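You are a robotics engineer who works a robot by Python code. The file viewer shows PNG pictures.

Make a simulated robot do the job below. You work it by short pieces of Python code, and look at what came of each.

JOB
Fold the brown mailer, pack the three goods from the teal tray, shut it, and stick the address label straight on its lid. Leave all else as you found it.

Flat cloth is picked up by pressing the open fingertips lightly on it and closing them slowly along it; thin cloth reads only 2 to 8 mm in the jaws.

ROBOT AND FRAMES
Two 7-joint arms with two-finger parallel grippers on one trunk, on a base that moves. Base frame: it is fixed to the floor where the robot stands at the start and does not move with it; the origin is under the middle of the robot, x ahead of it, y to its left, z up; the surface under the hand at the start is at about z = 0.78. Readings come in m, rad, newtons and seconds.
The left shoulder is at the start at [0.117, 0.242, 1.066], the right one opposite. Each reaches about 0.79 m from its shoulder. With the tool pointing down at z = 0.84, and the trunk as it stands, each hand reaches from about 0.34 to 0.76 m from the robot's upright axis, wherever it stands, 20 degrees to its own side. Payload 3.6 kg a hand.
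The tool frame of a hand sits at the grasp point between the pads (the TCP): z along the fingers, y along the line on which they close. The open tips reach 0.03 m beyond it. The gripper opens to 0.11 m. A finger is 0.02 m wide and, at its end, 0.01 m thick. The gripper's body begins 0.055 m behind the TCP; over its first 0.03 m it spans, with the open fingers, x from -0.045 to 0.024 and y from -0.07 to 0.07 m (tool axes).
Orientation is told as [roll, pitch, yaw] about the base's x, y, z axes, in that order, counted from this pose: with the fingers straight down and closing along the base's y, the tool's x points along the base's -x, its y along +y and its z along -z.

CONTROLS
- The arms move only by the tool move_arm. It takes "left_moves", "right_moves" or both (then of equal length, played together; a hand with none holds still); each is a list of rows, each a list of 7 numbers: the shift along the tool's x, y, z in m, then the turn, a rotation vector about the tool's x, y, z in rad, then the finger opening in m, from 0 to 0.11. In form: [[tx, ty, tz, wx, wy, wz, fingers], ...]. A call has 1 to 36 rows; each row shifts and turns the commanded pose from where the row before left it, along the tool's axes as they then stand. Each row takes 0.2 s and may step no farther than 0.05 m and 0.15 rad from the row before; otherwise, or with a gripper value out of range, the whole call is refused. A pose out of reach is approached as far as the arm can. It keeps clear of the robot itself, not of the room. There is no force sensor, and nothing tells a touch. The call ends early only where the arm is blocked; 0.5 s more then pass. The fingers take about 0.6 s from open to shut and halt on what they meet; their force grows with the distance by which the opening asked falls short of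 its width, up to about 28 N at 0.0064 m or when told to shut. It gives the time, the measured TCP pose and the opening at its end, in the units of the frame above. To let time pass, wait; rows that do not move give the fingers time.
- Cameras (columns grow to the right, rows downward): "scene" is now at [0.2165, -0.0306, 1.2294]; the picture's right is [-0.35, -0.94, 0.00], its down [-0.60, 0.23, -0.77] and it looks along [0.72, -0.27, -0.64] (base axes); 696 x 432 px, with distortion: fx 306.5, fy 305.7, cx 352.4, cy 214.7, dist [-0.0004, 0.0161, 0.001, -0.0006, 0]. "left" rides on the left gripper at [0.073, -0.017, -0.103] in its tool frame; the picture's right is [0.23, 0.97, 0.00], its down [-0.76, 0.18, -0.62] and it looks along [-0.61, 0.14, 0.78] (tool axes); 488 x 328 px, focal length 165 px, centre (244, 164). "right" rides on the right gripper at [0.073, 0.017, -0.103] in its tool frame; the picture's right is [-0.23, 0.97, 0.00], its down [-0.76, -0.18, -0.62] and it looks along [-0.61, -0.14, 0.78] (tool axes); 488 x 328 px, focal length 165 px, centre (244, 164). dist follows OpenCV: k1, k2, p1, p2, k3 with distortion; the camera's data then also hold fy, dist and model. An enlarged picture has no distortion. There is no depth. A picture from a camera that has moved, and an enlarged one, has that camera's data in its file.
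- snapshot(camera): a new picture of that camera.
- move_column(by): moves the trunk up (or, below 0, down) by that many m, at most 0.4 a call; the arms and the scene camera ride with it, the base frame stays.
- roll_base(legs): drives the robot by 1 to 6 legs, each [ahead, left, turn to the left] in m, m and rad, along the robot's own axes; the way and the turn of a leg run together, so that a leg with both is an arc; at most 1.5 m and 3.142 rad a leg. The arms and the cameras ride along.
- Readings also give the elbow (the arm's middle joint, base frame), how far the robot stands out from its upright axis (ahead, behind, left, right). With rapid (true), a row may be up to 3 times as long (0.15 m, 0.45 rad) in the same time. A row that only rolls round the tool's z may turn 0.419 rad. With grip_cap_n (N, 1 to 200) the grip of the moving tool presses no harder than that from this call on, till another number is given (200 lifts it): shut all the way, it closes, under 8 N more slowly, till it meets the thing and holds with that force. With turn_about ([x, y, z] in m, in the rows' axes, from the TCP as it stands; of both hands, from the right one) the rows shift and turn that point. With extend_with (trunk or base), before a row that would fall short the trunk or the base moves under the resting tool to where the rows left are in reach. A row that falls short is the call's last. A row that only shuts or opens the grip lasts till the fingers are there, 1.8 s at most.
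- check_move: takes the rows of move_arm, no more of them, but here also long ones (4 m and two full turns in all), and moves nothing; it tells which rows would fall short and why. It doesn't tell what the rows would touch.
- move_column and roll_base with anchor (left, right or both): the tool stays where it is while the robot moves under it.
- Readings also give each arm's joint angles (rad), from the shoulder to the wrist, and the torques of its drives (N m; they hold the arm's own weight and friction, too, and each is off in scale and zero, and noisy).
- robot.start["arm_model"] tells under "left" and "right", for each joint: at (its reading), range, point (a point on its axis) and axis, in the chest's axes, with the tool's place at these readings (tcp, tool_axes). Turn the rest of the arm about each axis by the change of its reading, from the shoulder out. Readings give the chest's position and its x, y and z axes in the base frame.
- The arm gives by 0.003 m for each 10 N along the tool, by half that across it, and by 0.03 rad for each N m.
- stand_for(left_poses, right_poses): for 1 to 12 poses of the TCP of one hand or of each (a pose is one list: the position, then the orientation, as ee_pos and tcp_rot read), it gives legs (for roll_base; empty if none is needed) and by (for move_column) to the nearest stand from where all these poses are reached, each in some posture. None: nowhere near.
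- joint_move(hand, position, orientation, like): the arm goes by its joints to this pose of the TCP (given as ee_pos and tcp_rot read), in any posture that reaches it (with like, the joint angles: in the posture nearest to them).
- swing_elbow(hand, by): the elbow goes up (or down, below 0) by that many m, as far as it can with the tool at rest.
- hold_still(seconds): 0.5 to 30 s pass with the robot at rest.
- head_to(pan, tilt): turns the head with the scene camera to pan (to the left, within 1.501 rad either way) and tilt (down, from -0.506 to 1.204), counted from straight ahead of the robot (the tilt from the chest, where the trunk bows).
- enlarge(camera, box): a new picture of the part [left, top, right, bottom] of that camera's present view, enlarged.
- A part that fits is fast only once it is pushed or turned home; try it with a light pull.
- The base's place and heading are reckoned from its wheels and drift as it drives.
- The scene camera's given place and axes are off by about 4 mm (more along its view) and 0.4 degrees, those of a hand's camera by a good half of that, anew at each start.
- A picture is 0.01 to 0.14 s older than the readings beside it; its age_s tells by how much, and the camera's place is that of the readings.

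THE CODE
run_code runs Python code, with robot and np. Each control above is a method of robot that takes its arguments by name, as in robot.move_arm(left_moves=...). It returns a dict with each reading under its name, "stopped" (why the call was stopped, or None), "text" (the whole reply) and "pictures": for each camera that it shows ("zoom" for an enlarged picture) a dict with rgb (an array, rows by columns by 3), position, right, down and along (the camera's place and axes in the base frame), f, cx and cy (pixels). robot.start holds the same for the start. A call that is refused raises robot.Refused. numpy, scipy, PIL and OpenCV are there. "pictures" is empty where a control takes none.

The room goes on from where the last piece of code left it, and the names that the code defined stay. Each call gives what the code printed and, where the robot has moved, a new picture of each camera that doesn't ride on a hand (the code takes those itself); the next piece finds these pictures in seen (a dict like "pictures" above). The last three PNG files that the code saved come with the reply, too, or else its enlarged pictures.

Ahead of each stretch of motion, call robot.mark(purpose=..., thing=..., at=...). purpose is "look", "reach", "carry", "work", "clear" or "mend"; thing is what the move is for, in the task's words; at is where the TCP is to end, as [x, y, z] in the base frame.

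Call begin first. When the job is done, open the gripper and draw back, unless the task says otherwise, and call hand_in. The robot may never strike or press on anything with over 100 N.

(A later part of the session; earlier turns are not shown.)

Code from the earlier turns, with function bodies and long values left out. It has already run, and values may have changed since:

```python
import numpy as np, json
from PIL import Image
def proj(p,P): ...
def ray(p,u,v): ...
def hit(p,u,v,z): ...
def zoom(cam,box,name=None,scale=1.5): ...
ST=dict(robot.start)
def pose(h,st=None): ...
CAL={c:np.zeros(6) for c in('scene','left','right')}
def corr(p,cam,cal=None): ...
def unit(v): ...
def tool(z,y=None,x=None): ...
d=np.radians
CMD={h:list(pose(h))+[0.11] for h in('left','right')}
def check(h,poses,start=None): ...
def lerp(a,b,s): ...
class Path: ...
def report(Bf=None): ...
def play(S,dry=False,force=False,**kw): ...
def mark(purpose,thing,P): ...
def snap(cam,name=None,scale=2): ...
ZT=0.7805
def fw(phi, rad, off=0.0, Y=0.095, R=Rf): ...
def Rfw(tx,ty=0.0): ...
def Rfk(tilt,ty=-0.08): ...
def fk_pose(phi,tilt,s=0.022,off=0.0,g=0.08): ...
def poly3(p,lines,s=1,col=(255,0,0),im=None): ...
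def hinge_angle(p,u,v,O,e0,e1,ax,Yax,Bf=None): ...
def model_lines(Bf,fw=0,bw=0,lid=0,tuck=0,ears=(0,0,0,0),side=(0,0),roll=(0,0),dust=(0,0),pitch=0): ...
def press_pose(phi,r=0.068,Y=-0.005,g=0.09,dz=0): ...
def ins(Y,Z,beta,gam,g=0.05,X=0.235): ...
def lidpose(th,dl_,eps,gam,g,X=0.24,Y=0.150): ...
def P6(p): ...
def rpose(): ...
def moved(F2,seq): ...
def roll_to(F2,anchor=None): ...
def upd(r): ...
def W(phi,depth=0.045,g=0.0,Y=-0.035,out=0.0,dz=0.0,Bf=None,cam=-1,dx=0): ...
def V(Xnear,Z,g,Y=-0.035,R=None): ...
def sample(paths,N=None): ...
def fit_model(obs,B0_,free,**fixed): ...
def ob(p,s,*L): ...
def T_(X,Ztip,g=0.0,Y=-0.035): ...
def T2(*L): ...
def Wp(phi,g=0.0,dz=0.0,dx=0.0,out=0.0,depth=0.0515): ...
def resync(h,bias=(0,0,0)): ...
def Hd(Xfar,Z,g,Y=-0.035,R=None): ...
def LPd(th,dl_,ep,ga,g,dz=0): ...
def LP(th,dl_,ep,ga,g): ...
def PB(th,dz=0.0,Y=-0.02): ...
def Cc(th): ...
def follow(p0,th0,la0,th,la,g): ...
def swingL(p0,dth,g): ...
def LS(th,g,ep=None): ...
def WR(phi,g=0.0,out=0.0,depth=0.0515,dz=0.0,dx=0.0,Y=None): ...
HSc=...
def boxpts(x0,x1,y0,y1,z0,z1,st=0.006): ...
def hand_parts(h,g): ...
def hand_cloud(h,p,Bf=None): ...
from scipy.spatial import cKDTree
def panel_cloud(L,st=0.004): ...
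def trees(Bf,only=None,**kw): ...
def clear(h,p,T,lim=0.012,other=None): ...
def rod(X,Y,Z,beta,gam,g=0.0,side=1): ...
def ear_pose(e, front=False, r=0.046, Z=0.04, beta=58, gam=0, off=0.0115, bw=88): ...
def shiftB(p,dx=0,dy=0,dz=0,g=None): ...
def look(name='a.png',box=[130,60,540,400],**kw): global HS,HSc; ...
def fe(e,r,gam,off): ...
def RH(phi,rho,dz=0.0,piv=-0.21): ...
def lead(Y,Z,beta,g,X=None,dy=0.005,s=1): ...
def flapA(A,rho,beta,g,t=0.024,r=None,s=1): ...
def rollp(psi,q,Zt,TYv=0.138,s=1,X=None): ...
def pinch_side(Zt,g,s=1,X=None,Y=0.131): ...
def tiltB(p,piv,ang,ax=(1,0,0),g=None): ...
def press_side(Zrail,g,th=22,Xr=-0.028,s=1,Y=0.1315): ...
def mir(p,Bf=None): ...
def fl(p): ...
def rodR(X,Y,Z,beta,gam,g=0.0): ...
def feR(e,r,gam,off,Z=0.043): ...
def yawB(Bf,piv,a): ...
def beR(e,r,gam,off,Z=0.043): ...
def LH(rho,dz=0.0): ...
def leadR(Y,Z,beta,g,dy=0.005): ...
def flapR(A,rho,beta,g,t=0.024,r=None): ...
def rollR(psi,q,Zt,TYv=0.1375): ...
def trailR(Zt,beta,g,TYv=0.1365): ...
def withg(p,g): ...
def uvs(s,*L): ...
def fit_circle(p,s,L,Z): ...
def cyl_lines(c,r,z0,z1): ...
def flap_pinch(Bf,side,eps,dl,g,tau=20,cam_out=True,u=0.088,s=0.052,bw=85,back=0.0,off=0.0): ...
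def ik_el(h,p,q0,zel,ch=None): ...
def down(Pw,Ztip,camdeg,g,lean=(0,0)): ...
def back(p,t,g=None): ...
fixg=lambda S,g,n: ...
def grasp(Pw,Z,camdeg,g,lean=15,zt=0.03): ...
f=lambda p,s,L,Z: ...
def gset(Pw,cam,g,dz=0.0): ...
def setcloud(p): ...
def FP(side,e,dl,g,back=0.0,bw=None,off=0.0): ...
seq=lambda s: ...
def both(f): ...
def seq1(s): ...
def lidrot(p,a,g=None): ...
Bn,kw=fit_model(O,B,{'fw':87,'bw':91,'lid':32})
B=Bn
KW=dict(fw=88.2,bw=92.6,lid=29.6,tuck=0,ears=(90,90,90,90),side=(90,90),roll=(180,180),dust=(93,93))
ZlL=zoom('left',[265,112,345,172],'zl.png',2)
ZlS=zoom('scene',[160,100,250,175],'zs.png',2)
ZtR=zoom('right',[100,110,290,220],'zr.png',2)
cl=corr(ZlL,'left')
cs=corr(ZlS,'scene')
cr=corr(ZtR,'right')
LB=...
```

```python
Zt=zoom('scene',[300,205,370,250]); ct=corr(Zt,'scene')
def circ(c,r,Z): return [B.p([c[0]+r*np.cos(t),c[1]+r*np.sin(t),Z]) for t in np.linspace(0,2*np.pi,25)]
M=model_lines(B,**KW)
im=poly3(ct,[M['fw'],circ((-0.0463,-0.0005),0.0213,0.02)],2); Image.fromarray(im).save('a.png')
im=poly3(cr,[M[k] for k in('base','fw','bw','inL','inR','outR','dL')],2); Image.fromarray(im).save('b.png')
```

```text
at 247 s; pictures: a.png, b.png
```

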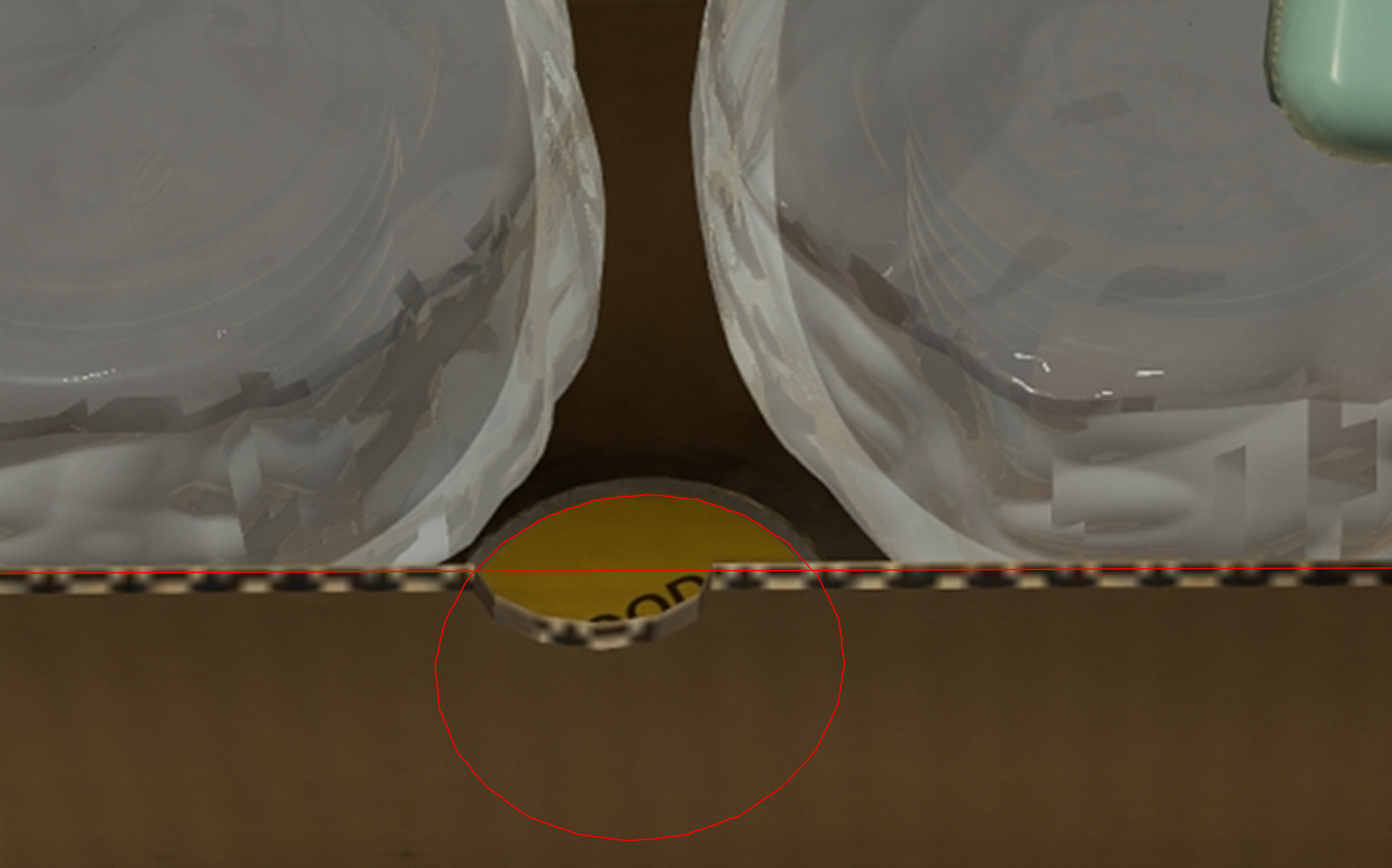

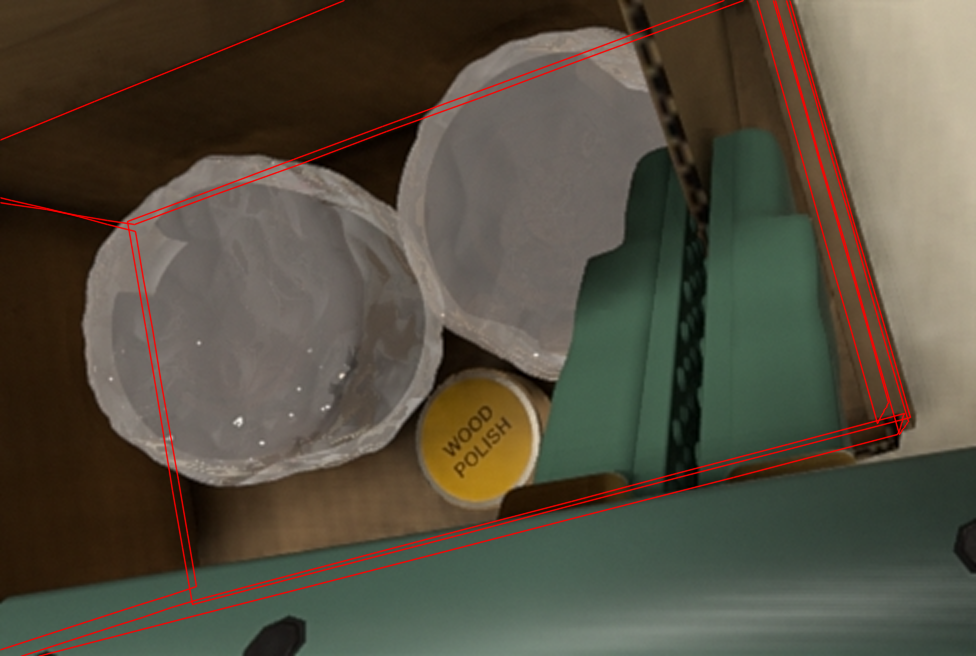

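```python
def stopR(X,Y,Z,tau,rho=0,g=0.02):
    up_=np.array([np.sin(d(rho)),-np.sin(d(tau))*np.cos(d(rho)),np.cos(d(tau))*np.cos(d(rho))])
    R=tool(-up_,x=[1,0,0]); return B.pose(np.array([X,Y,Z])-R[:,2]*0.03,R,g)
def KWe(e,a=0,**k):
    o=dict(KW); o.update(lid=90-e-2.6,tuck=a,dust=(89,89)); o.update(k); return o
Tm={e:trees(B,only=('lid','tuck','bw','dR','outR','inR','dL','outL','inL','fw'),**KWe(e)) for e in (58,52,45,30)}
r0=CMD['right']; r1=back(r0,0.05,0.02); r2=shiftB(r1,0,-0.095,0.0)
for Y,tau,rho in [(-0.07,20,0),(-0.07,25,0),(-0.07,30,0),(-0.08,20,0),(-0.08,15,0),(-0.06,25,0),(-0.06,30,0),(-0.08,25,3),(-0.08,30,5)]:
    s=stopR(0.0875,Y,0.063,tau,rho)
    m=stopR(0.06,-0.19,0.12,tau,-5)
    t=check('right',[r1,r2,m,s])
    print(Y,tau,rho,t[:150].replace('\n',' '),'|',clear('right',s,Tm[45],0.02))
```

```text
-0.07 20 0 every row is in reach | zmin body 119 | body-lid 17, body-dR 18, f+-bw 7, f+-lid 8, f+-dR 19, f--bw 8, f--lid 8
-0.07 25 0 every row is in reach | zmin body 110 | body-lid 15, body-dR 16, f+-bw 7, f+-lid 8, f+-inR 19, f+-dR 16, f--bw 8, f--lid 8
-0.07 30 0 every row is in reach | zmin body 102 | body-lid 14, body-dR 15, f+-bw 7, f+-lid 8, f+-outR 18, f+-inR 16, f+-dR 13, f--bw 8, f--lid 8
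-0.08 20 0 every row is in reach | zmin body 119 | body-lid 20, f+-bw 7, f+-lid 8, f+-outR 17, f+-inR 14, f+-dR 11, f--bw 7, f--lid 8
-0.08 15 0 every row is in reach | zmin body 127 | f+-bw 7, f+-lid 8, f+-outR 20, f+-inR 17, f+-dR 13, f--bw 7, f--lid 8
-0.06 25 0 every row is in reach | zmin body 110 | body-lid 13, body-dR 13, f+-bw 7, f+-lid 8, f--bw 8, f--lid 8
-0.06 30 0 every row is in reach | zmin body 102 | body-lid 11, body-dR 11, f+-bw 7, f+-lid 8, f--bw 8, f--lid 8
-0.08 25 3 every row is in reach | zmin body 109 | f+-bw 7, f+-lid 9, f+-outR 14, f+-inR 12, f+-dR 11, f--bw 8, f--lid 8
-0.08 30 5 every row is in reach | zmin body 100 | f+-bw 7, f+-lid 10, f+-outR 11, f+-inR 11, f+-dR 12, f--bw 8, f--lid 9
at 247 s; pictures: scene
```

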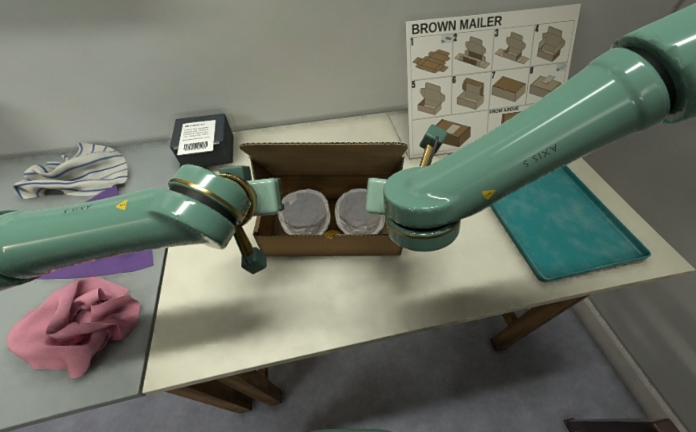

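```python
HG=np.array([0.0705,0,0.0825])
Tm[44]=trees(B,only=('lid','tuck','bw','dR','outR','inR','dL','outL','inL','fw'),**KWe(44))
r0=withg(CMD['right'],0.02); r1=back(r0,0.052)
r2=shiftB(r1,0.0,-0.092,0.0)
m1=stopR(0.045,-0.205,0.135,15,-18)
m2=stopR(0.102,-0.145,0.078,20,0)
m3=stopR(0.100,-0.085,0.062,20,0)
RS=stopR(0.0875,-0.07,0.060,20,0)
pr=Path(r0,[r1,r2,m1,m2,m3,RS],v=0.18,blend=0.02)
SR=[r0]+sample({'right':pr})['right']
l0=CMD['left']
pl=Path(l0,[lidrot(l0,a) for a in (5,10,14)],v=0.06,w=0.25)
SLm=sample({'left':pl})['left']
print(len(SR),len(SLm))
n0=7
SL=[l0]*n0+SLm; SL=SL+[SL[-1]]*(len(SR)-len(SL))
for i,(a,b) in enumerate(zip(SL,SR)):
    e=58 if i<n0+1 else (52 if i<n0+3 else 44)
    print(i,np.round(B.inv(b[0]+b[1][:,2]*0.03)*1000),e,clear('right',b,Tm[e],0.02), '| camX',np.round(max(B.inv(p)[0] for p in hand_cloud('right',b)['cam'][::7])*1000))
print(clear('left',SL[-1],trees(B,only=('outL','inL','fw'),**KWe(44)),0.03))
play({'left':SL,'right':SR},dry=True)
```

```text
15 7
0 [ -24. -118.  133.] 58 zmin body 158 | cam-tuck 12, f+-dR 3, f--dR 14 | camX -38.0
1 [ -34. -118.  143.] 58 zmin body 168 | f+-dR 3, f--dR 15 | camX -47.0
2 [ -57. -122.  167.] 58 zmin body 192 |  | camX -71.0
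3 [ -61. -157.  170.] 58 zmin body 195 |  | camX -74.0
4 [ -60. -192.  170.] 58 zmin body 195 |  | camX -74.0
5 [ -39. -208.  163.] 58 zmin body 193 |  | camX -40.0
6 [ -14. -207.  154.] 58 zmin body 191 |  | camX 3.0
7 [  12. -206.  145.] 58 zmin body 187 |  | camX 45.0
8 [  37. -204.  137.] 52 zmin body 182 |  | camX 87.0
9 [  60. -189.  120.] 52 zmin body 170 |  | camX 126.0
10 [  79. -169.  100.] 44 zmin body 154 |  | camX 159.0
11 [  98. -147.   82.] 44 zmin body 137 | f--bw 19, f--lid 19, f--outR 12, f--inR 16 | camX 190.0
12 [ 101. -114.   70.] 44 zmin body 126 | f+-outR 16, f+-inR 19 | camX 196.0
13 [ 96. -81.  62.] 44 zmin body 118 | f+-bw 15, f+-lid 16, f+-outR 18, f+-inR 18, f+-dR 18, f--bw 16, f--lid 16 | camX 191.0
14 [ 88. -70.  60.] 44 zmin body 116 | body-lid 16, body-dR 16, f+-bw 7, f+-lid 8, f+-dR 18, f--bw 7, f--lid 8 | camX 183.0
zmin cam 91 | f+-outL 20, f+-inL 19, f--outL 25, f--inL 23
15 rows: every row is in reach
at 247 s; pictures: scene
```

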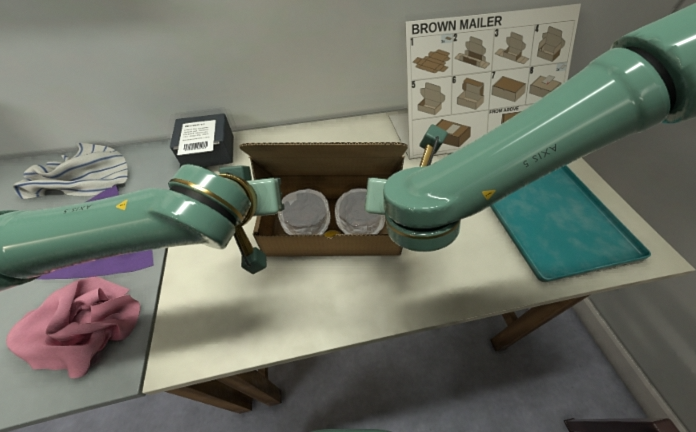

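```python
look('a.png',box=[380,0,600,180])
```

```text
at 247 s; pictures: a.png
```

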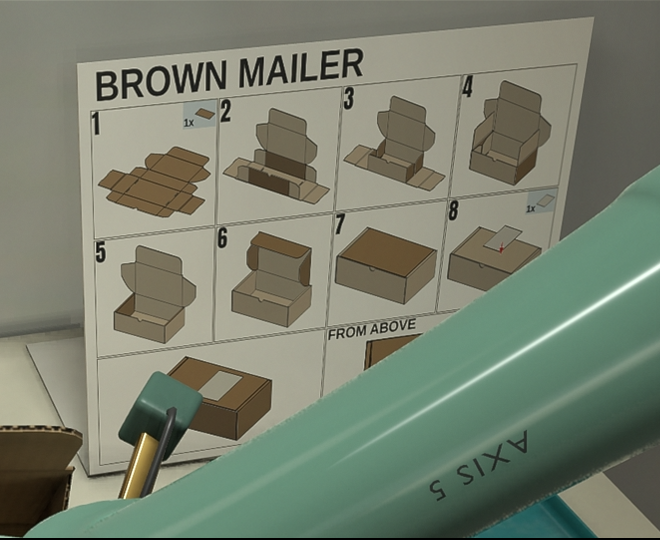

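```python
p0=B.inv(hit(HSc,90,476,ZT+0.003)); p1=B.inv(hit(HSc,200,460,ZT+0.003)); print(p0,p1)
ed=unit(p1-p0)
o,dr=ray(HSc,78,63); o=B.inv(o); dr=B.R.T@dr
t=((p0-o)@ed)/(dr@ed); tl=o+t*dr; print('top left',tl)
SHp0,SHed,SHtl=p0,ed,tl
sh=np.array([p0+ed*a+(tl-p0)*b for a in np.linspace(0,0.45,90) for b in np.linspace(0,1,70)])
Tsheet={'sheet':cKDTree(sh@B.R.T+B.o)}
m2=stopR(0.099,-0.15,0.09,20,0); m3=stopR(0.098,-0.09,0.065,20,0)
pr=Path(r0,[r1,r2,m1,m2,m3,RS],v=0.16,blend=0.02)
SR=[r0]+sample({'right':pr})['right']
for b in SR[8:]: print(np.round(B.inv(b[0]+b[1][:,2]*0.03)*1000),clear('right',b,Tsheet,0.12),clear('right',b,Tm[44],0.02))
```

```text
[ 0.20666978 -0.18954189  0.003     ] [ 0.2264239  -0.28689855  0.003     ]
top left [ 0.35687148 -0.15906528  0.26314389]
[  25. -206.  141.] zmin body 185 |  zmin body 185 | 
[  49. -199.  130.] zmin body 178 |  zmin body 178 | 
[  68. -181.  115.] zmin body 167 |  zmin body 167 | 
[  87. -162.  100.] zmin body 154 |  zmin body 154 | 
[  98. -138.   85.] zmin body 141 | cam-sheet 106 zmin body 141 | f+-outR 20, f--outR 14, f--inR 17
[  98. -109.   73.] zmin body 129 | cam-sheet 95 zmin body 129 | f+-bw 18, f+-lid 19, f+-outR 13, f+-inR 16, f+-dR 20, f--bw 19, f--lid 19
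[ 93. -81.  63.] zmin body 119 | cam-sheet 96 zmin body 119 | f+-bw 13, f+-lid 13, f+-outR 18, f+-inR 16, f+-dR 16, f--bw 13, f--lid 13
[ 88. -70.  60.] zmin body 116 | cam-sheet 103 zmin body 116 | body-lid 16, body-dR 16, f+-bw 7, f+-lid 8, f+-dR 18, f--bw 7, f--lid 8
at 247 s; pictures: none, as the robot has not moved
```

```python
SL=[l0]*n0+SLm; SL=SL+[SL[-1]]*(len(SR)-len(SL))
mark('work','lid of the brown mailer',SL[-1][0])
r=play({'left':SL,'right':SR})
report(B)
look('a.png',box=[180,110,470,290],**KWe(44))
pl_=snap('left','l.png',2); pr_=snap('right','r.png',2)
```

```text
16 rows, t= 251.0
left tcp [ 80.5 121.2 128.6] err mm [-1.3 -0.7  0.6] mrad [  2. -12.   0.] g 0.0017 q [ 1.02  0.75 -1.45  2.31  0.51 -1.92  2.2 ] elb [-0.06  0.44  0.23]
right tcp [ 184.  -102.2   85.7] err mm [-0.9  0.3 -2.5] mrad [ 0.  1. -2.] g 0.0204 q [ 1.67  0.13 -1.97  0.83 -1.34  1.21  0.19] elb [-0.09 -0.26  0.35]
left tcp [-60.4 117.4 128.6] err mm [-1.1 -1.   0.6] mrad [  4. -12.   0.] g 0.0017 q [ 1.02  0.75 -1.45  2.31  0.51 -1.92  2.2 ] elb [-0.27  0.4   0.23]
right tcp [ 86.6 -80.2  85.7] err mm [-0.9  0.1 -2.5] mrad [-0.  1. -2.] g 0.0204 q [ 1.67  0.13 -1.97  0.83 -1.34  1.21  0.19] elb [-0.15 -0.29  0.35]
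at 251 s; pictures: scene, a.png, l.png, r.png
```

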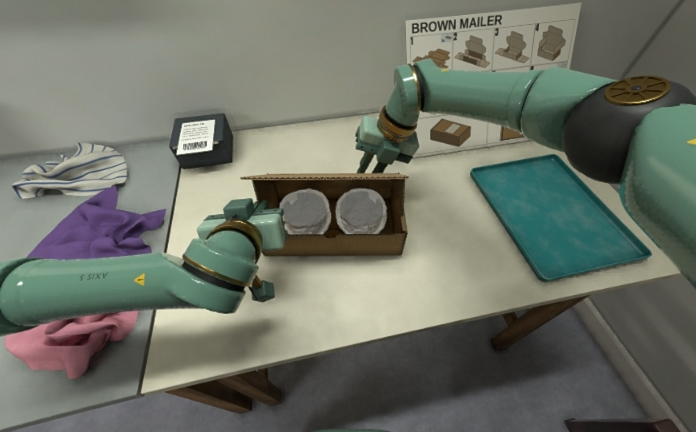

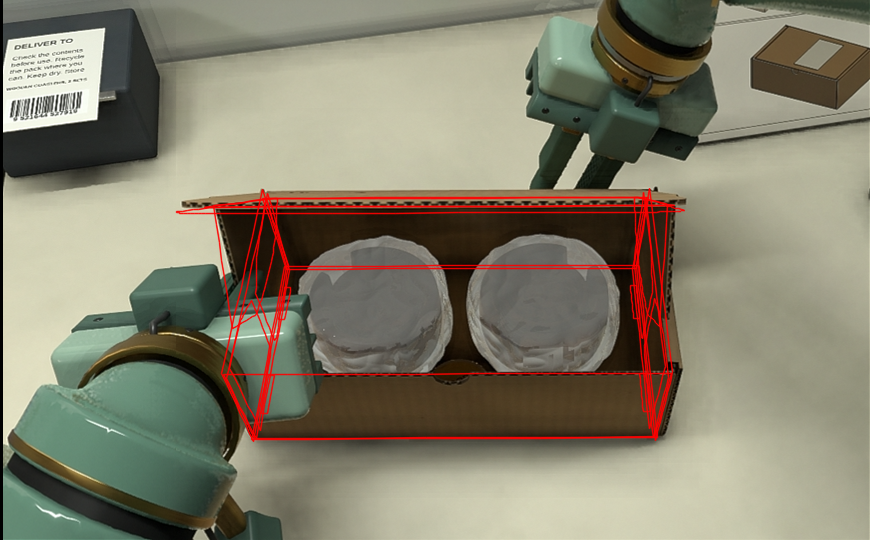

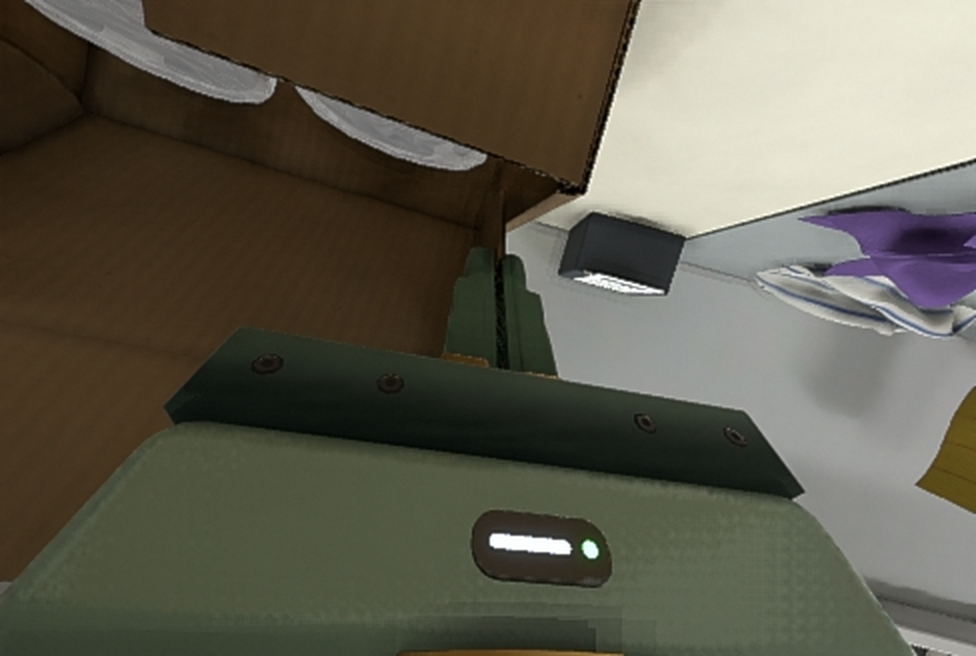

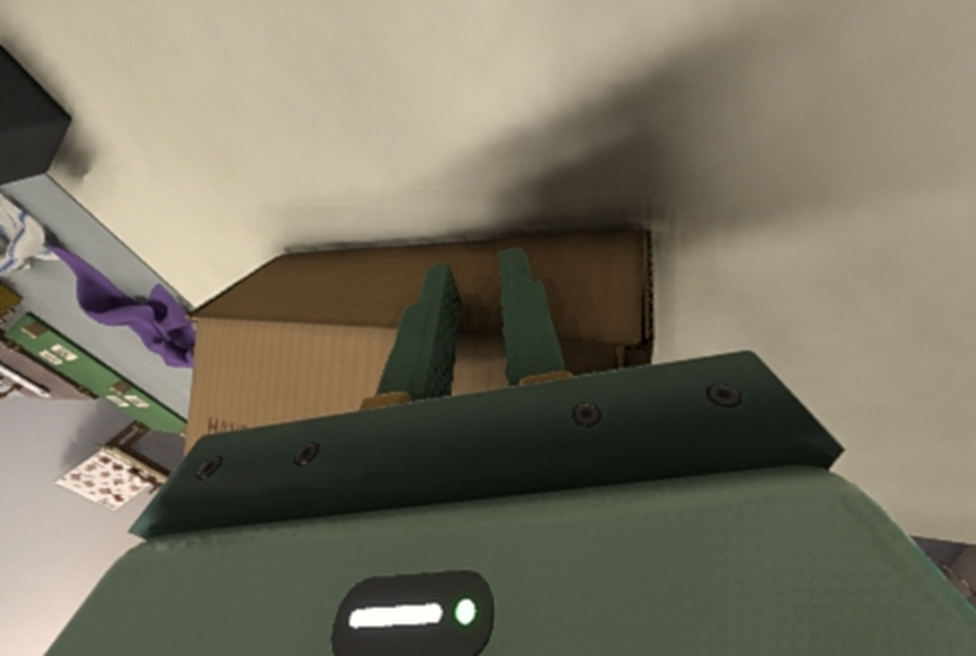

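```python
Z1=zoom('scene',[330,165,430,262],'z1.png',2)
Z2=zoom('scene',[225,165,325,262],'z2.png',2)
print(Z1['rgb'].shape)
```

```text
(434, 696, 3)
at 251 s; pictures: z1.png, z2.png
```

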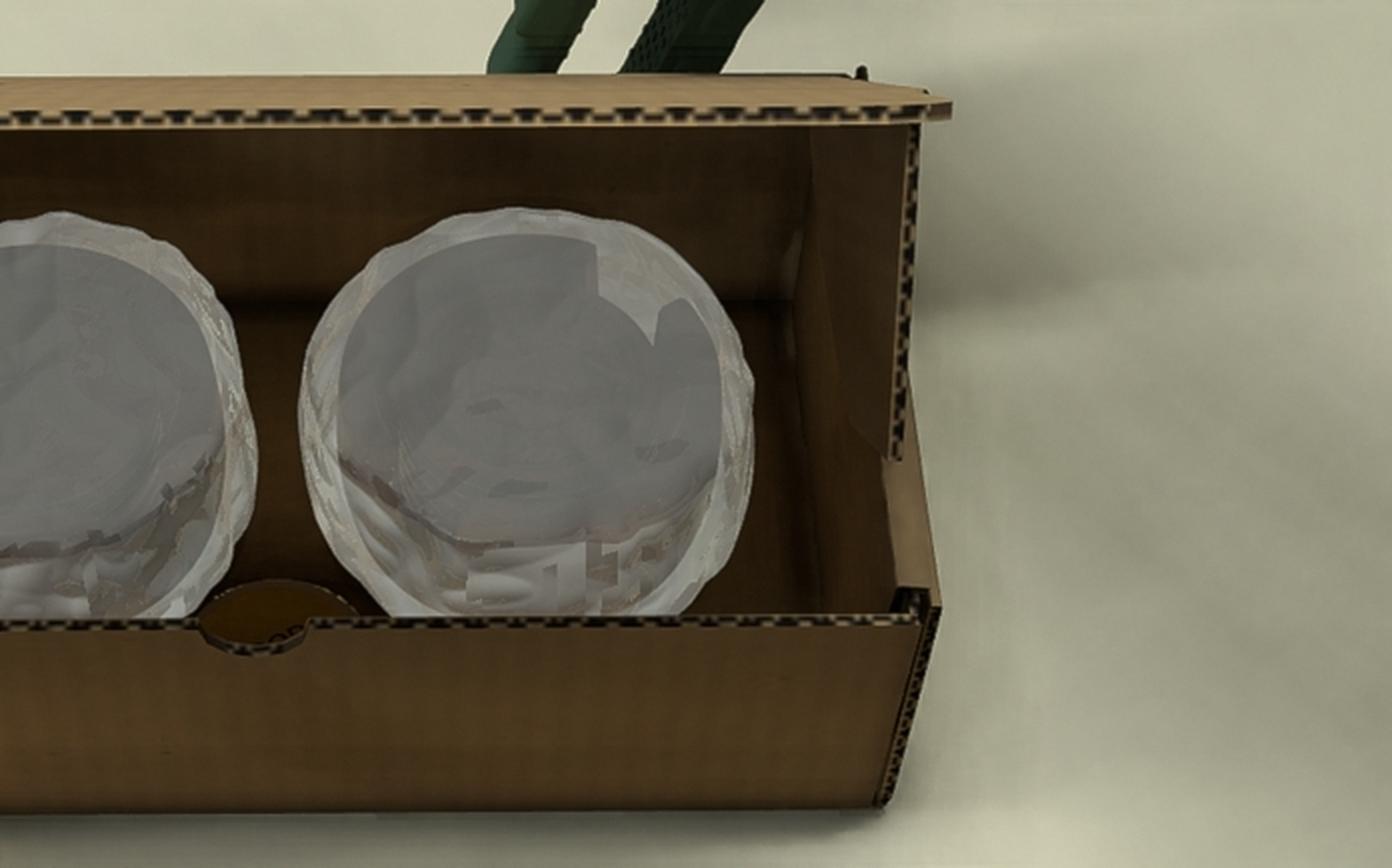

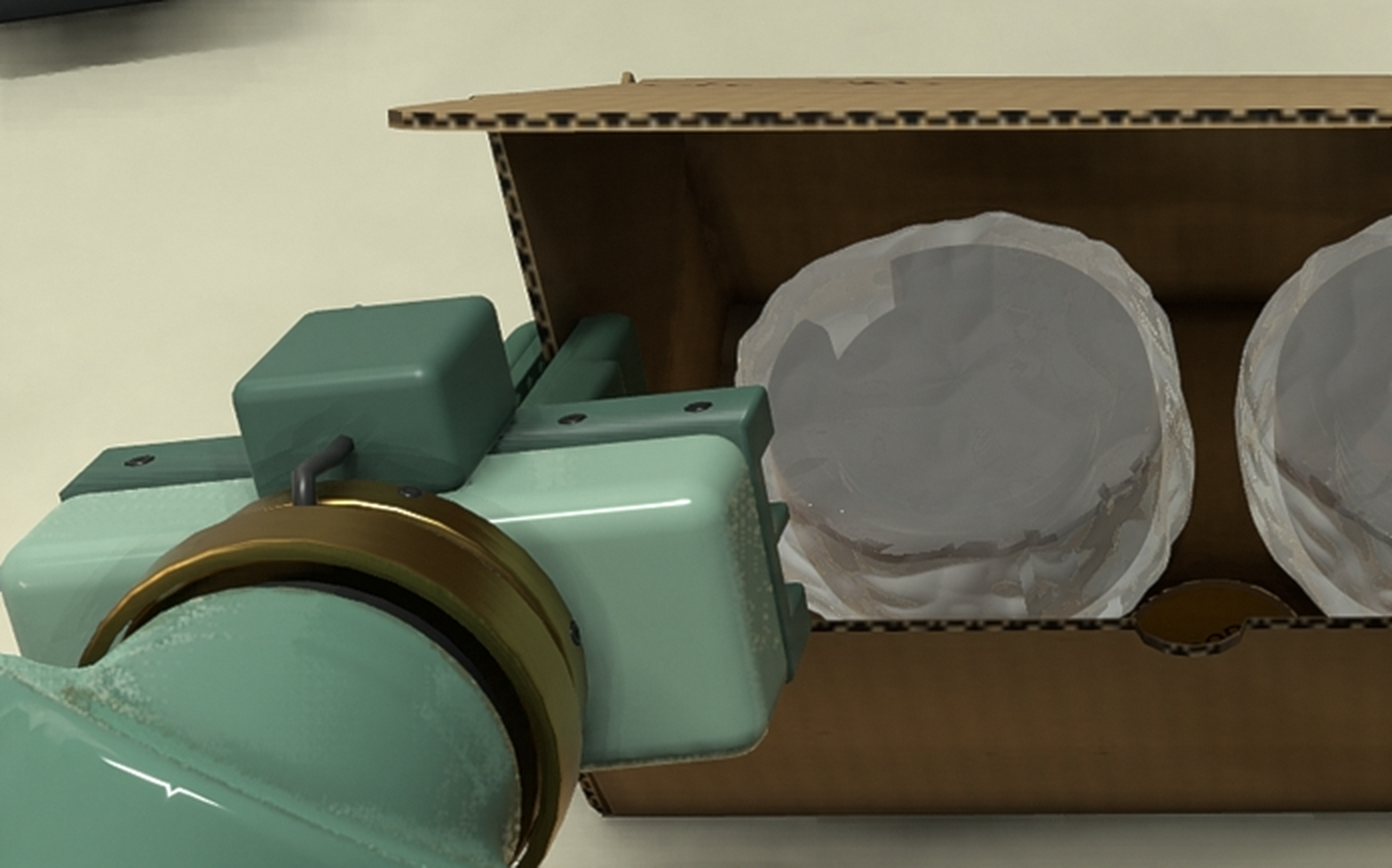

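```python
c1=corr(Z1,'scene'); c2=corr(Z2,'scene')
obs=ob(c1,2,('fw',2,920,619),('tuck',4,930,121))+ob(c2,2,('tuck',3,402,129))
_,kw=fit_model(obs,B,{'lid':43},fw=88.2,bw=92.6)
LL,TT=0.1455,0.0745
def Vf(Xf,Zf,beta,g,Y=-0.035,edge=0.0,sy=-1):
    R=tool([np.sin(d(beta)),0,-np.cos(d(beta))],x=[0,1,0])
    P=np.array([Xf,Y,Zf])-R@np.array([0,sy*(g/2+edge),0.03])
    return B.pose(P,R,g)
def dirv(a): return np.array([np.cos(d(a)),np.sin(d(a))])
def tuckpt(e,a,q,H,off=0.0015): return np.array(H)+LL*dirv(180-e)+q*dirv(180-e+a)+off*dirv(90-e+a)
def Vt(e,a,beta,H,g=0.062,q=0.052,off=0.0015,Y=-0.035):
    if 90-e+a<90+beta: p=tuckpt(e,a,q+0.009,H,off); return Vf(p[0],p[1],beta,g,Y,edge=0.009)
    p=tuckpt(e,a,q,H,off); return Vf(p[0],p[1],beta,g,Y)
H0=(0.071,0.082); H1=(0.075,0.082)
l0=withg(CMD['left'],0.02); l1=back(l0,0.055)
VA=Vf(-0.092,0.275,8,0.062)
l2=shiftB(lerp(l1,VA,0.22),-0.045,0.0,0.0,0.03)
l3=shiftB(lerp(l1,VA,0.6),-0.04,0.0,0.025,0.05)
pl=Path(l0,[l1,l2,l3,VA],v=0.18,blend=0.02)
SL=[l0]+sample({'left':pl})['left']
Tm[45]=trees(B,only=('lid','tuck','dL','outL','inL','fw'),**KWe(45.5))
oc=hand_cloud('right',CMD['right'])
for p in SL: print(np.round(B.inv(p[0]+p[1][:,2]*0.03)*1000),clear('left',p,Tm[45],0.03,oc))
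seq=[Vt(45.5,a,8+a*0.03,H0) for a in range(0,100,15)]+[Vt(43,105,11,H1),Vt(35,105,19,H1),Vt(26,105,28,H1)]
print(check('left',SL+seq))
for p in seq: print(np.round(B.inv(p[0])*1000), min((round(cKDTree(v).query(w)[0].min()*1000),k,j) for k,v in oc.items() for j,w in hand_cloud('left',p).items()))
```

```text
shift mm/deg [-3.1 -1.2  0.9] {'lid': np.float64(42.1)} res mm [-0.1, 1.0, -11.5, -0.9, 10.4, 0.7]
[-34. 119. 112.] zmin cam 91 | body-tuck 22, box-tuck 24, f+-outL 19, f+-inL 19, f+-dL 4, f--inL 29, f--dL 13
[-45. 119. 120.] zmin cam 98 | body-tuck 26, f+-outL 26, f+-inL 26, f+-dL 4, f--dL 14
[-74. 116. 138.] zmin cam 117 | f+-dL 25, f--dL 29
[-94. 105. 151.] zmin cam 137 | 
[-106.   93.  160.] zmin cam 152 | 
[-115.   81.  171.] zmin cam 169 | 
[-117.   70.  183.] zmin cam 190 | 
[-115.   59.  197.] zmin cam 212 | f+-tuck 28
[-113.   48.  211.] zmin cam 235 | f+-tuck 14
[-111.   37.  225.] zmin cam 259 | f+-tuck 2
[-109.   26.  238.] zmin body 281 | f+-tuck 8
[-104.   16.  248.] zmin body 295 | f+-tuck 14
[-97.   6. 254.] zmin body 306 | f+-tuck 22
[-89.  -4. 260.] zmin body 316 | 
[-81. -13. 266.] zmin body 327 | 
[-73. -23. 271.] zmin body 338 | 
[-65. -31. 277.] zmin body 349 | 
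[-61. -35. 279.] zmin body 354 | 
left hand would fall short: row 4, 5, 6, 7, 8, 9, 10, 11, 12 (row 4: joint 4 at its end (1 is at the shoulder); short by 0.013 m and 0.052 rad; another posture of the arm reaches the last pose; with extend_with the robot looks for a place from which the rows are in reach)
[-37. -35. 266.] (44, 'body', 'f+')
[-48. -35. 254.] (48, 'body', 'f+')
[-54. -35. 239.] (52, 'body', 'f+')
[-57. -35. 224.] (53, 'wrist', 'body')
[-56. -35. 209.] (45, 'box', 'body')
[-52. -35. 197.] (37, 'box', 'body')
[-44. -35. 186.] (32, 'box', 'body')
[-32. -35. 171.] (25, 'wrist', 'body')
[-44. -35. 156.] (28, 'box', 'body')
[-54. -35. 136.] (42, 'box', 'body')
at 251 s; pictures: scene
```

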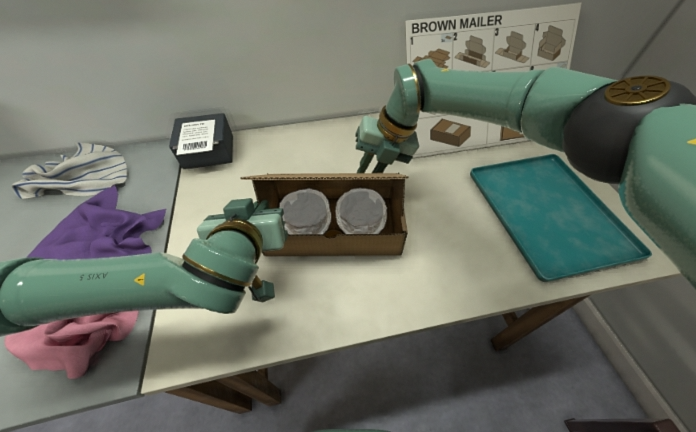

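```python
def tipP(X,Y,Z,pitch,roll,g):
    """left tool pitched toward the robot; roll 0: camera to the robot, 90: camera to +Y"""
    z=np.array([np.sin(d(pitch)),0,-np.cos(d(pitch))]); x0=np.array([-np.cos(d(pitch)),0,-np.sin(d(pitch))])
    R=tool(z,x=x0*np.cos(d(roll))+np.array([0,1,0])*np.sin(d(roll)))
    return B.pose(np.array([X,Y,Z])-z*0.03,R,g)
l1=back(l0,0.048)
l2=tipP(-0.094,0.055,0.150,56,15,0.02)
l3=tipP(-0.128,0.0,0.205,38,45,0.025)
l4=tipP(-0.122,-0.028,0.272,18,75,0.04)
pl=Path(l0,[l1,l2,l3,l4,VA],v=0.18,blend=0.02)
SL=[l0]+sample({'left':pl})['left']
for p in SL: print(np.round(B.inv(p[0]+p[1][:,2]*0.03)*1000),clear('left',p,Tm[45],0.03,oc))
print(check('left',SL+seq))
```

```text
[-34. 119. 112.] zmin cam 91 | body-tuck 22, box-tuck 24, f+-outL 19, f+-inL 19, f+-dL 4, f--inL 29, f--dL 13
[-46. 119. 120.] zmin cam 98 | body-tuck 26, f+-outL 26, f+-inL 27, f+-dL 4, f--dL 14
[-74. 111. 137.] zmin cam 116 | f+-dL 24
[-84.  88. 143.] zmin cam 123 | 
[-91.  66. 148.] zmin cam 128 | 
[-98.  49. 157.] zmin cam 143 | 
[-105.   36.  168.] zmin cam 164 | 
[-112.   24.  180.] zmin cam 187 | 
[-120.   13.  192.] zmin cam 211 | 
[-125.    3.  204.] zmin body 230 | f+-tuck 30
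[-127.   -5.  217.] zmin body 248 | f+-tuck 23
[-125.  -12.  231.] zmin body 268 | f+-tuck 19
[-124.  -17.  245.] zmin body 289 | f+-tuck 24
[-123.  -23.  258.] zmin body 310 | 
[-116.  -28.  270.] zmin body 328 | 
[-96. -31. 275.] zmin body 340 | 
[-71. -34. 278.] zmin body 350 | 
[-61. -35. 279.] zmin body 354 | 
left hand would fall short: row 9, 10, 11, 12, 13, 14, 15, 16, 17, 18, 19, 20, 21, 22, 23, 24, 25, 26, 27 (row 9: the arm would meet the robot's body; short by 0.008 m and 0.052 rad; another posture of the arm reaches the last pose; with extend_with the robot looks for a place from which the rows are in reach)
at 251 s; pictures: scene
```

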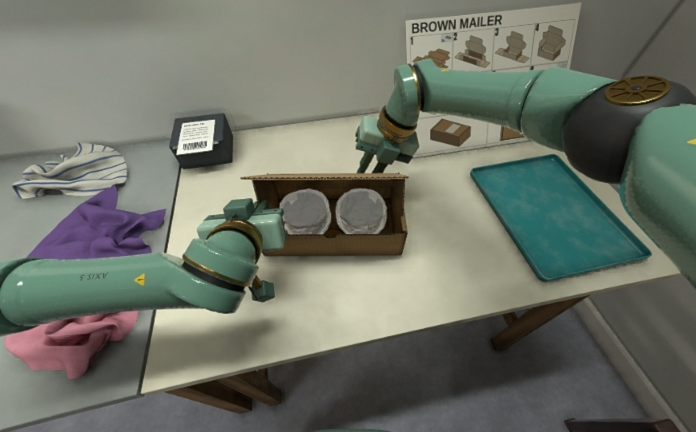

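```python
def tryL(wps,tail=(),show=False,start=None,v=0.18):
    st=start or l0
    S=[st]+sample({'left':Path(st,wps,v=v,blend=0.02)})['left']
    t=check('left',(S+list(tail))[:36])
    if show:
        for p in S: print(np.round(B.inv(p[0]+p[1][:,2]*0.03)*1000),clear('left',p,Tm[45],0.03,oc))
    print(len(S),t[:230]); return S
tryL([l1,tipP(-0.094,0.055,0.150,56,0,0.02),tipP(-0.128,0.0,0.205,38,0,0.02),tipP(-0.118,-0.028,0.272,18,10,0.03),VA],seq)
tryL([l1,tipP(-0.094,0.055,0.150,56,0,0.02),tipP(-0.128,0.0,0.205,38,0,0.02),tipP(-0.118,-0.028,0.272,18,0,0.03)])
tryL([l1,tipP(-0.072,0.19,0.145,50,10,0.02),tipP(-0.06,0.22,0.22,20,50,0.03),tipP(-0.06,0.15,0.285,8,85,0.05),VA],seq)
tryL([l1,tipP(-0.072,0.19,0.145,50,0,0.02),tipP(-0.06,0.22,0.22,20,0,0.03),tipP(-0.06,0.15,0.285,8,20,0.05),VA],seq)
print(ST.keys())
```

```text
22 every row is in reach
11 every row is in reach
23 left hand would fall short: row 5, 6, 7 (row 5: joint 4 at its end (1 is at the shoulder); short by 0.028 m and 0.122 rad; another posture of the arm reaches the last pose; with extend_with the robot looks for a place from which t
22 left hand would fall short: row 4, 5, 6 (row 4: joint 4 at its end (1 is at the shoulder); short by 0.009 m and 0.017 rad; another posture of the arm reaches the last pose; with extend_with the robot looks for a place from which t
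dict_keys(['stopped', 'text', 'time_s', 'left_ee_pos', 'left_tcp_rot', 'left_gripper_width', 'left_joint angles', 'left_joint torques', 'left_elbow', 'right_ee_pos', 'right_tcp_rot', 'right_gripper_width', 'right_joint angles', 'right_joint torques', 'right_elbow', 'trunk travel left (down, up)', 'robot x, y, heading', 'stands out', 'chest position', 'chest axes', 'head pan, tilt', 'pictures', 'arm_model', "left joints allow a turn about the tool's z of", "right joints allow a turn about the tool's z of"])
at 251 s; pictures: scene
```

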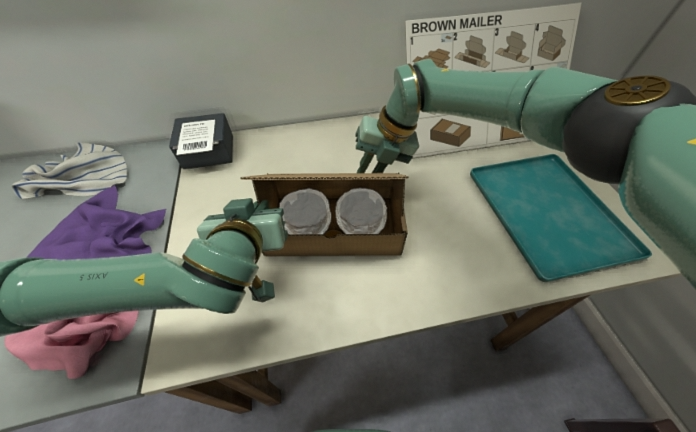

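```python
for r3,r4 in ((10,55),(15,45),(5,40),(20,60)):
    print(r3,r4,end=' ')
    S=tryL([l1,tipP(-0.094,0.055,0.150,56,0,0.02),tipP(-0.128,0.0,0.205,38,r3,0.02),tipP(-0.120,-0.028,0.272,18,r4,0.035),VA],seq)
```

```text
10 55 20 every row is in reach
15 45 20 every row is in reach
5 40 20 every row is in reach
20 60 19 every row is in reach
at 251 s; pictures: scene
```

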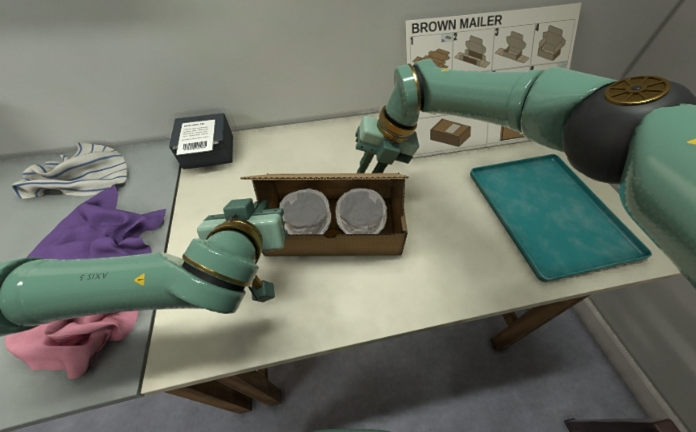

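```python
mark('clear','left dust flap of the mailer',l0[0])
r=play({'left':[l0]})
look('a.png',box=[180,110,470,290],**KWe(45.5))
pl_=snap('left','l.png',2)
```

```text
1 rows, t= 251.8
left tcp [ 80.5 122.5 127.6] err mm [-1.2  0.6 -0.4] mrad [ 5. -5.  1.] g 0.0198 q [ 1.02  0.75 -1.45  2.31  0.52 -1.92  2.2 ] elb [-0.06  0.44  0.23]
right tcp [ 184.3 -100.2   87. ] err mm [-0.6  2.3 -1.2] mrad [3. 4. 1.] g 0.0199 q [ 1.67  0.13 -1.97  0.83 -1.34  1.21  0.19] elb [-0.09 -0.26  0.35]
at 252 s; pictures: scene, a.png, l.png
```

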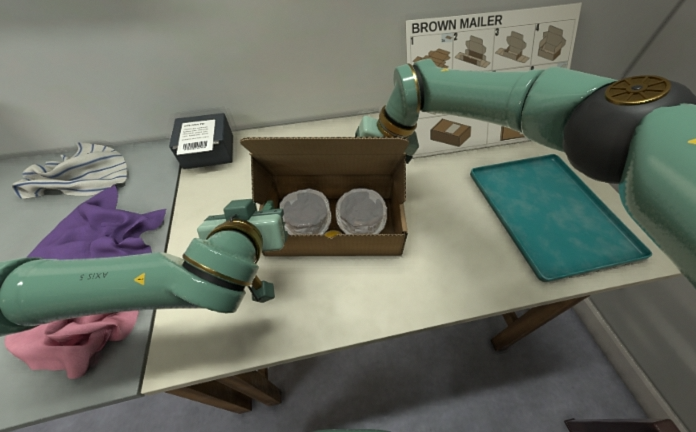

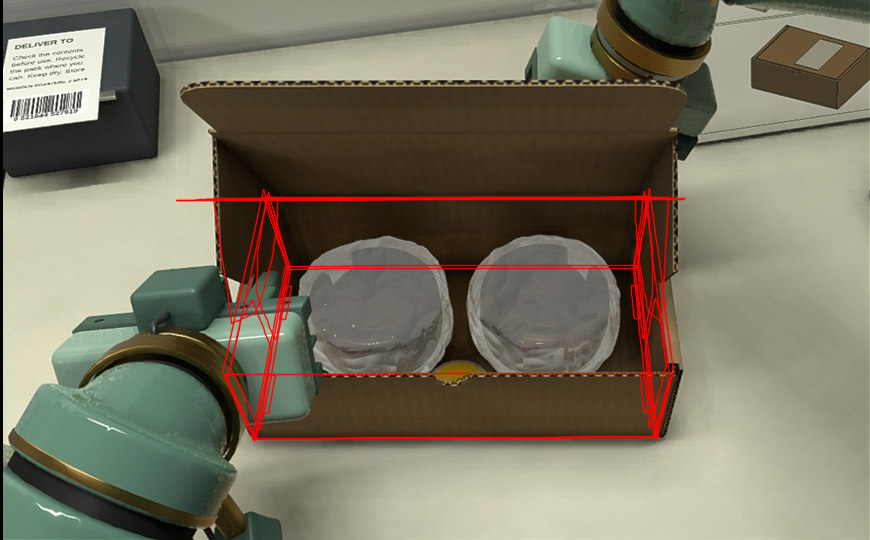

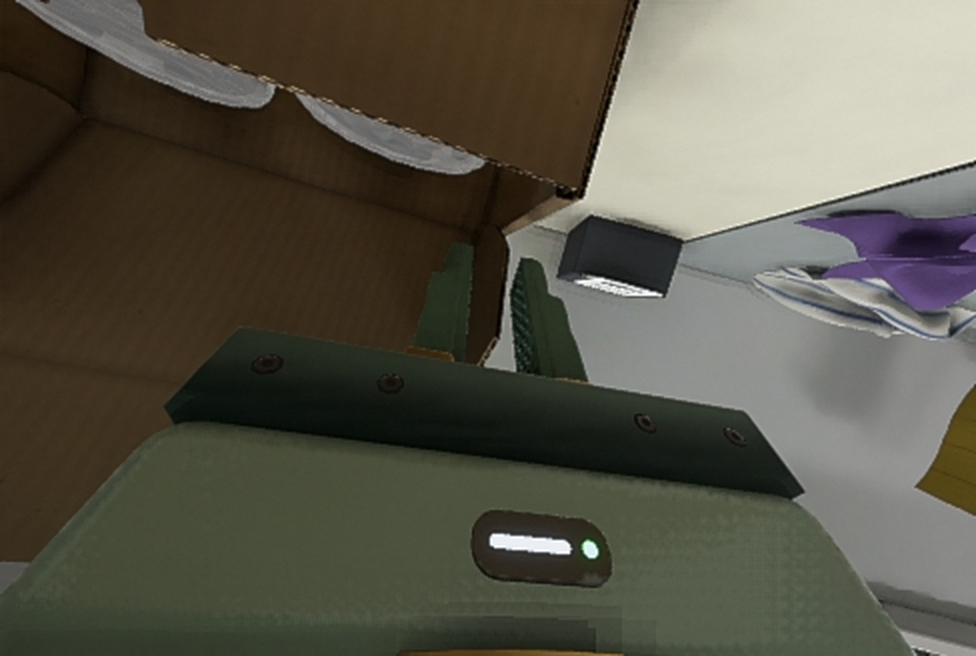

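```python
Z1=zoom('scene',[330,130,430,262],'z1.png',2)
Z2=zoom('left',[200,70,320,190],'z2.png',2)
pr_=snap('right','r.png',2)
for e in (58,60,61,62,64):
    M=model_lines(B,**KWe(e)); print(e,np.round(proj(HSc,M['tuck'][4])),clear('right',(*pose('right'),0.02),trees(B,only=('lid',),**KWe(e)),0.02))
```

```text
58 [649.  92.] zmin body 114 | body-lid 2, box-lid 8, f+-lid 7, f--lid 7
60 [649.  76.] zmin body 114 | body-lid 1, box-lid 4, f+-lid 7, f--lid 7
61 [648.  68.] zmin body 114 | body-lid 1, box-lid 2, f+-lid 7, f--lid 7
62 [648.  60.] zmin body 114 | body-lid 1, box-lid 1, f+-lid 7, f--lid 7
64 [648.  44.] zmin body 114 | body-lid 1, box-lid 1, f+-lid 7, f--lid 7
at 252 s; pictures: z1.png, z2.png, r.png
```

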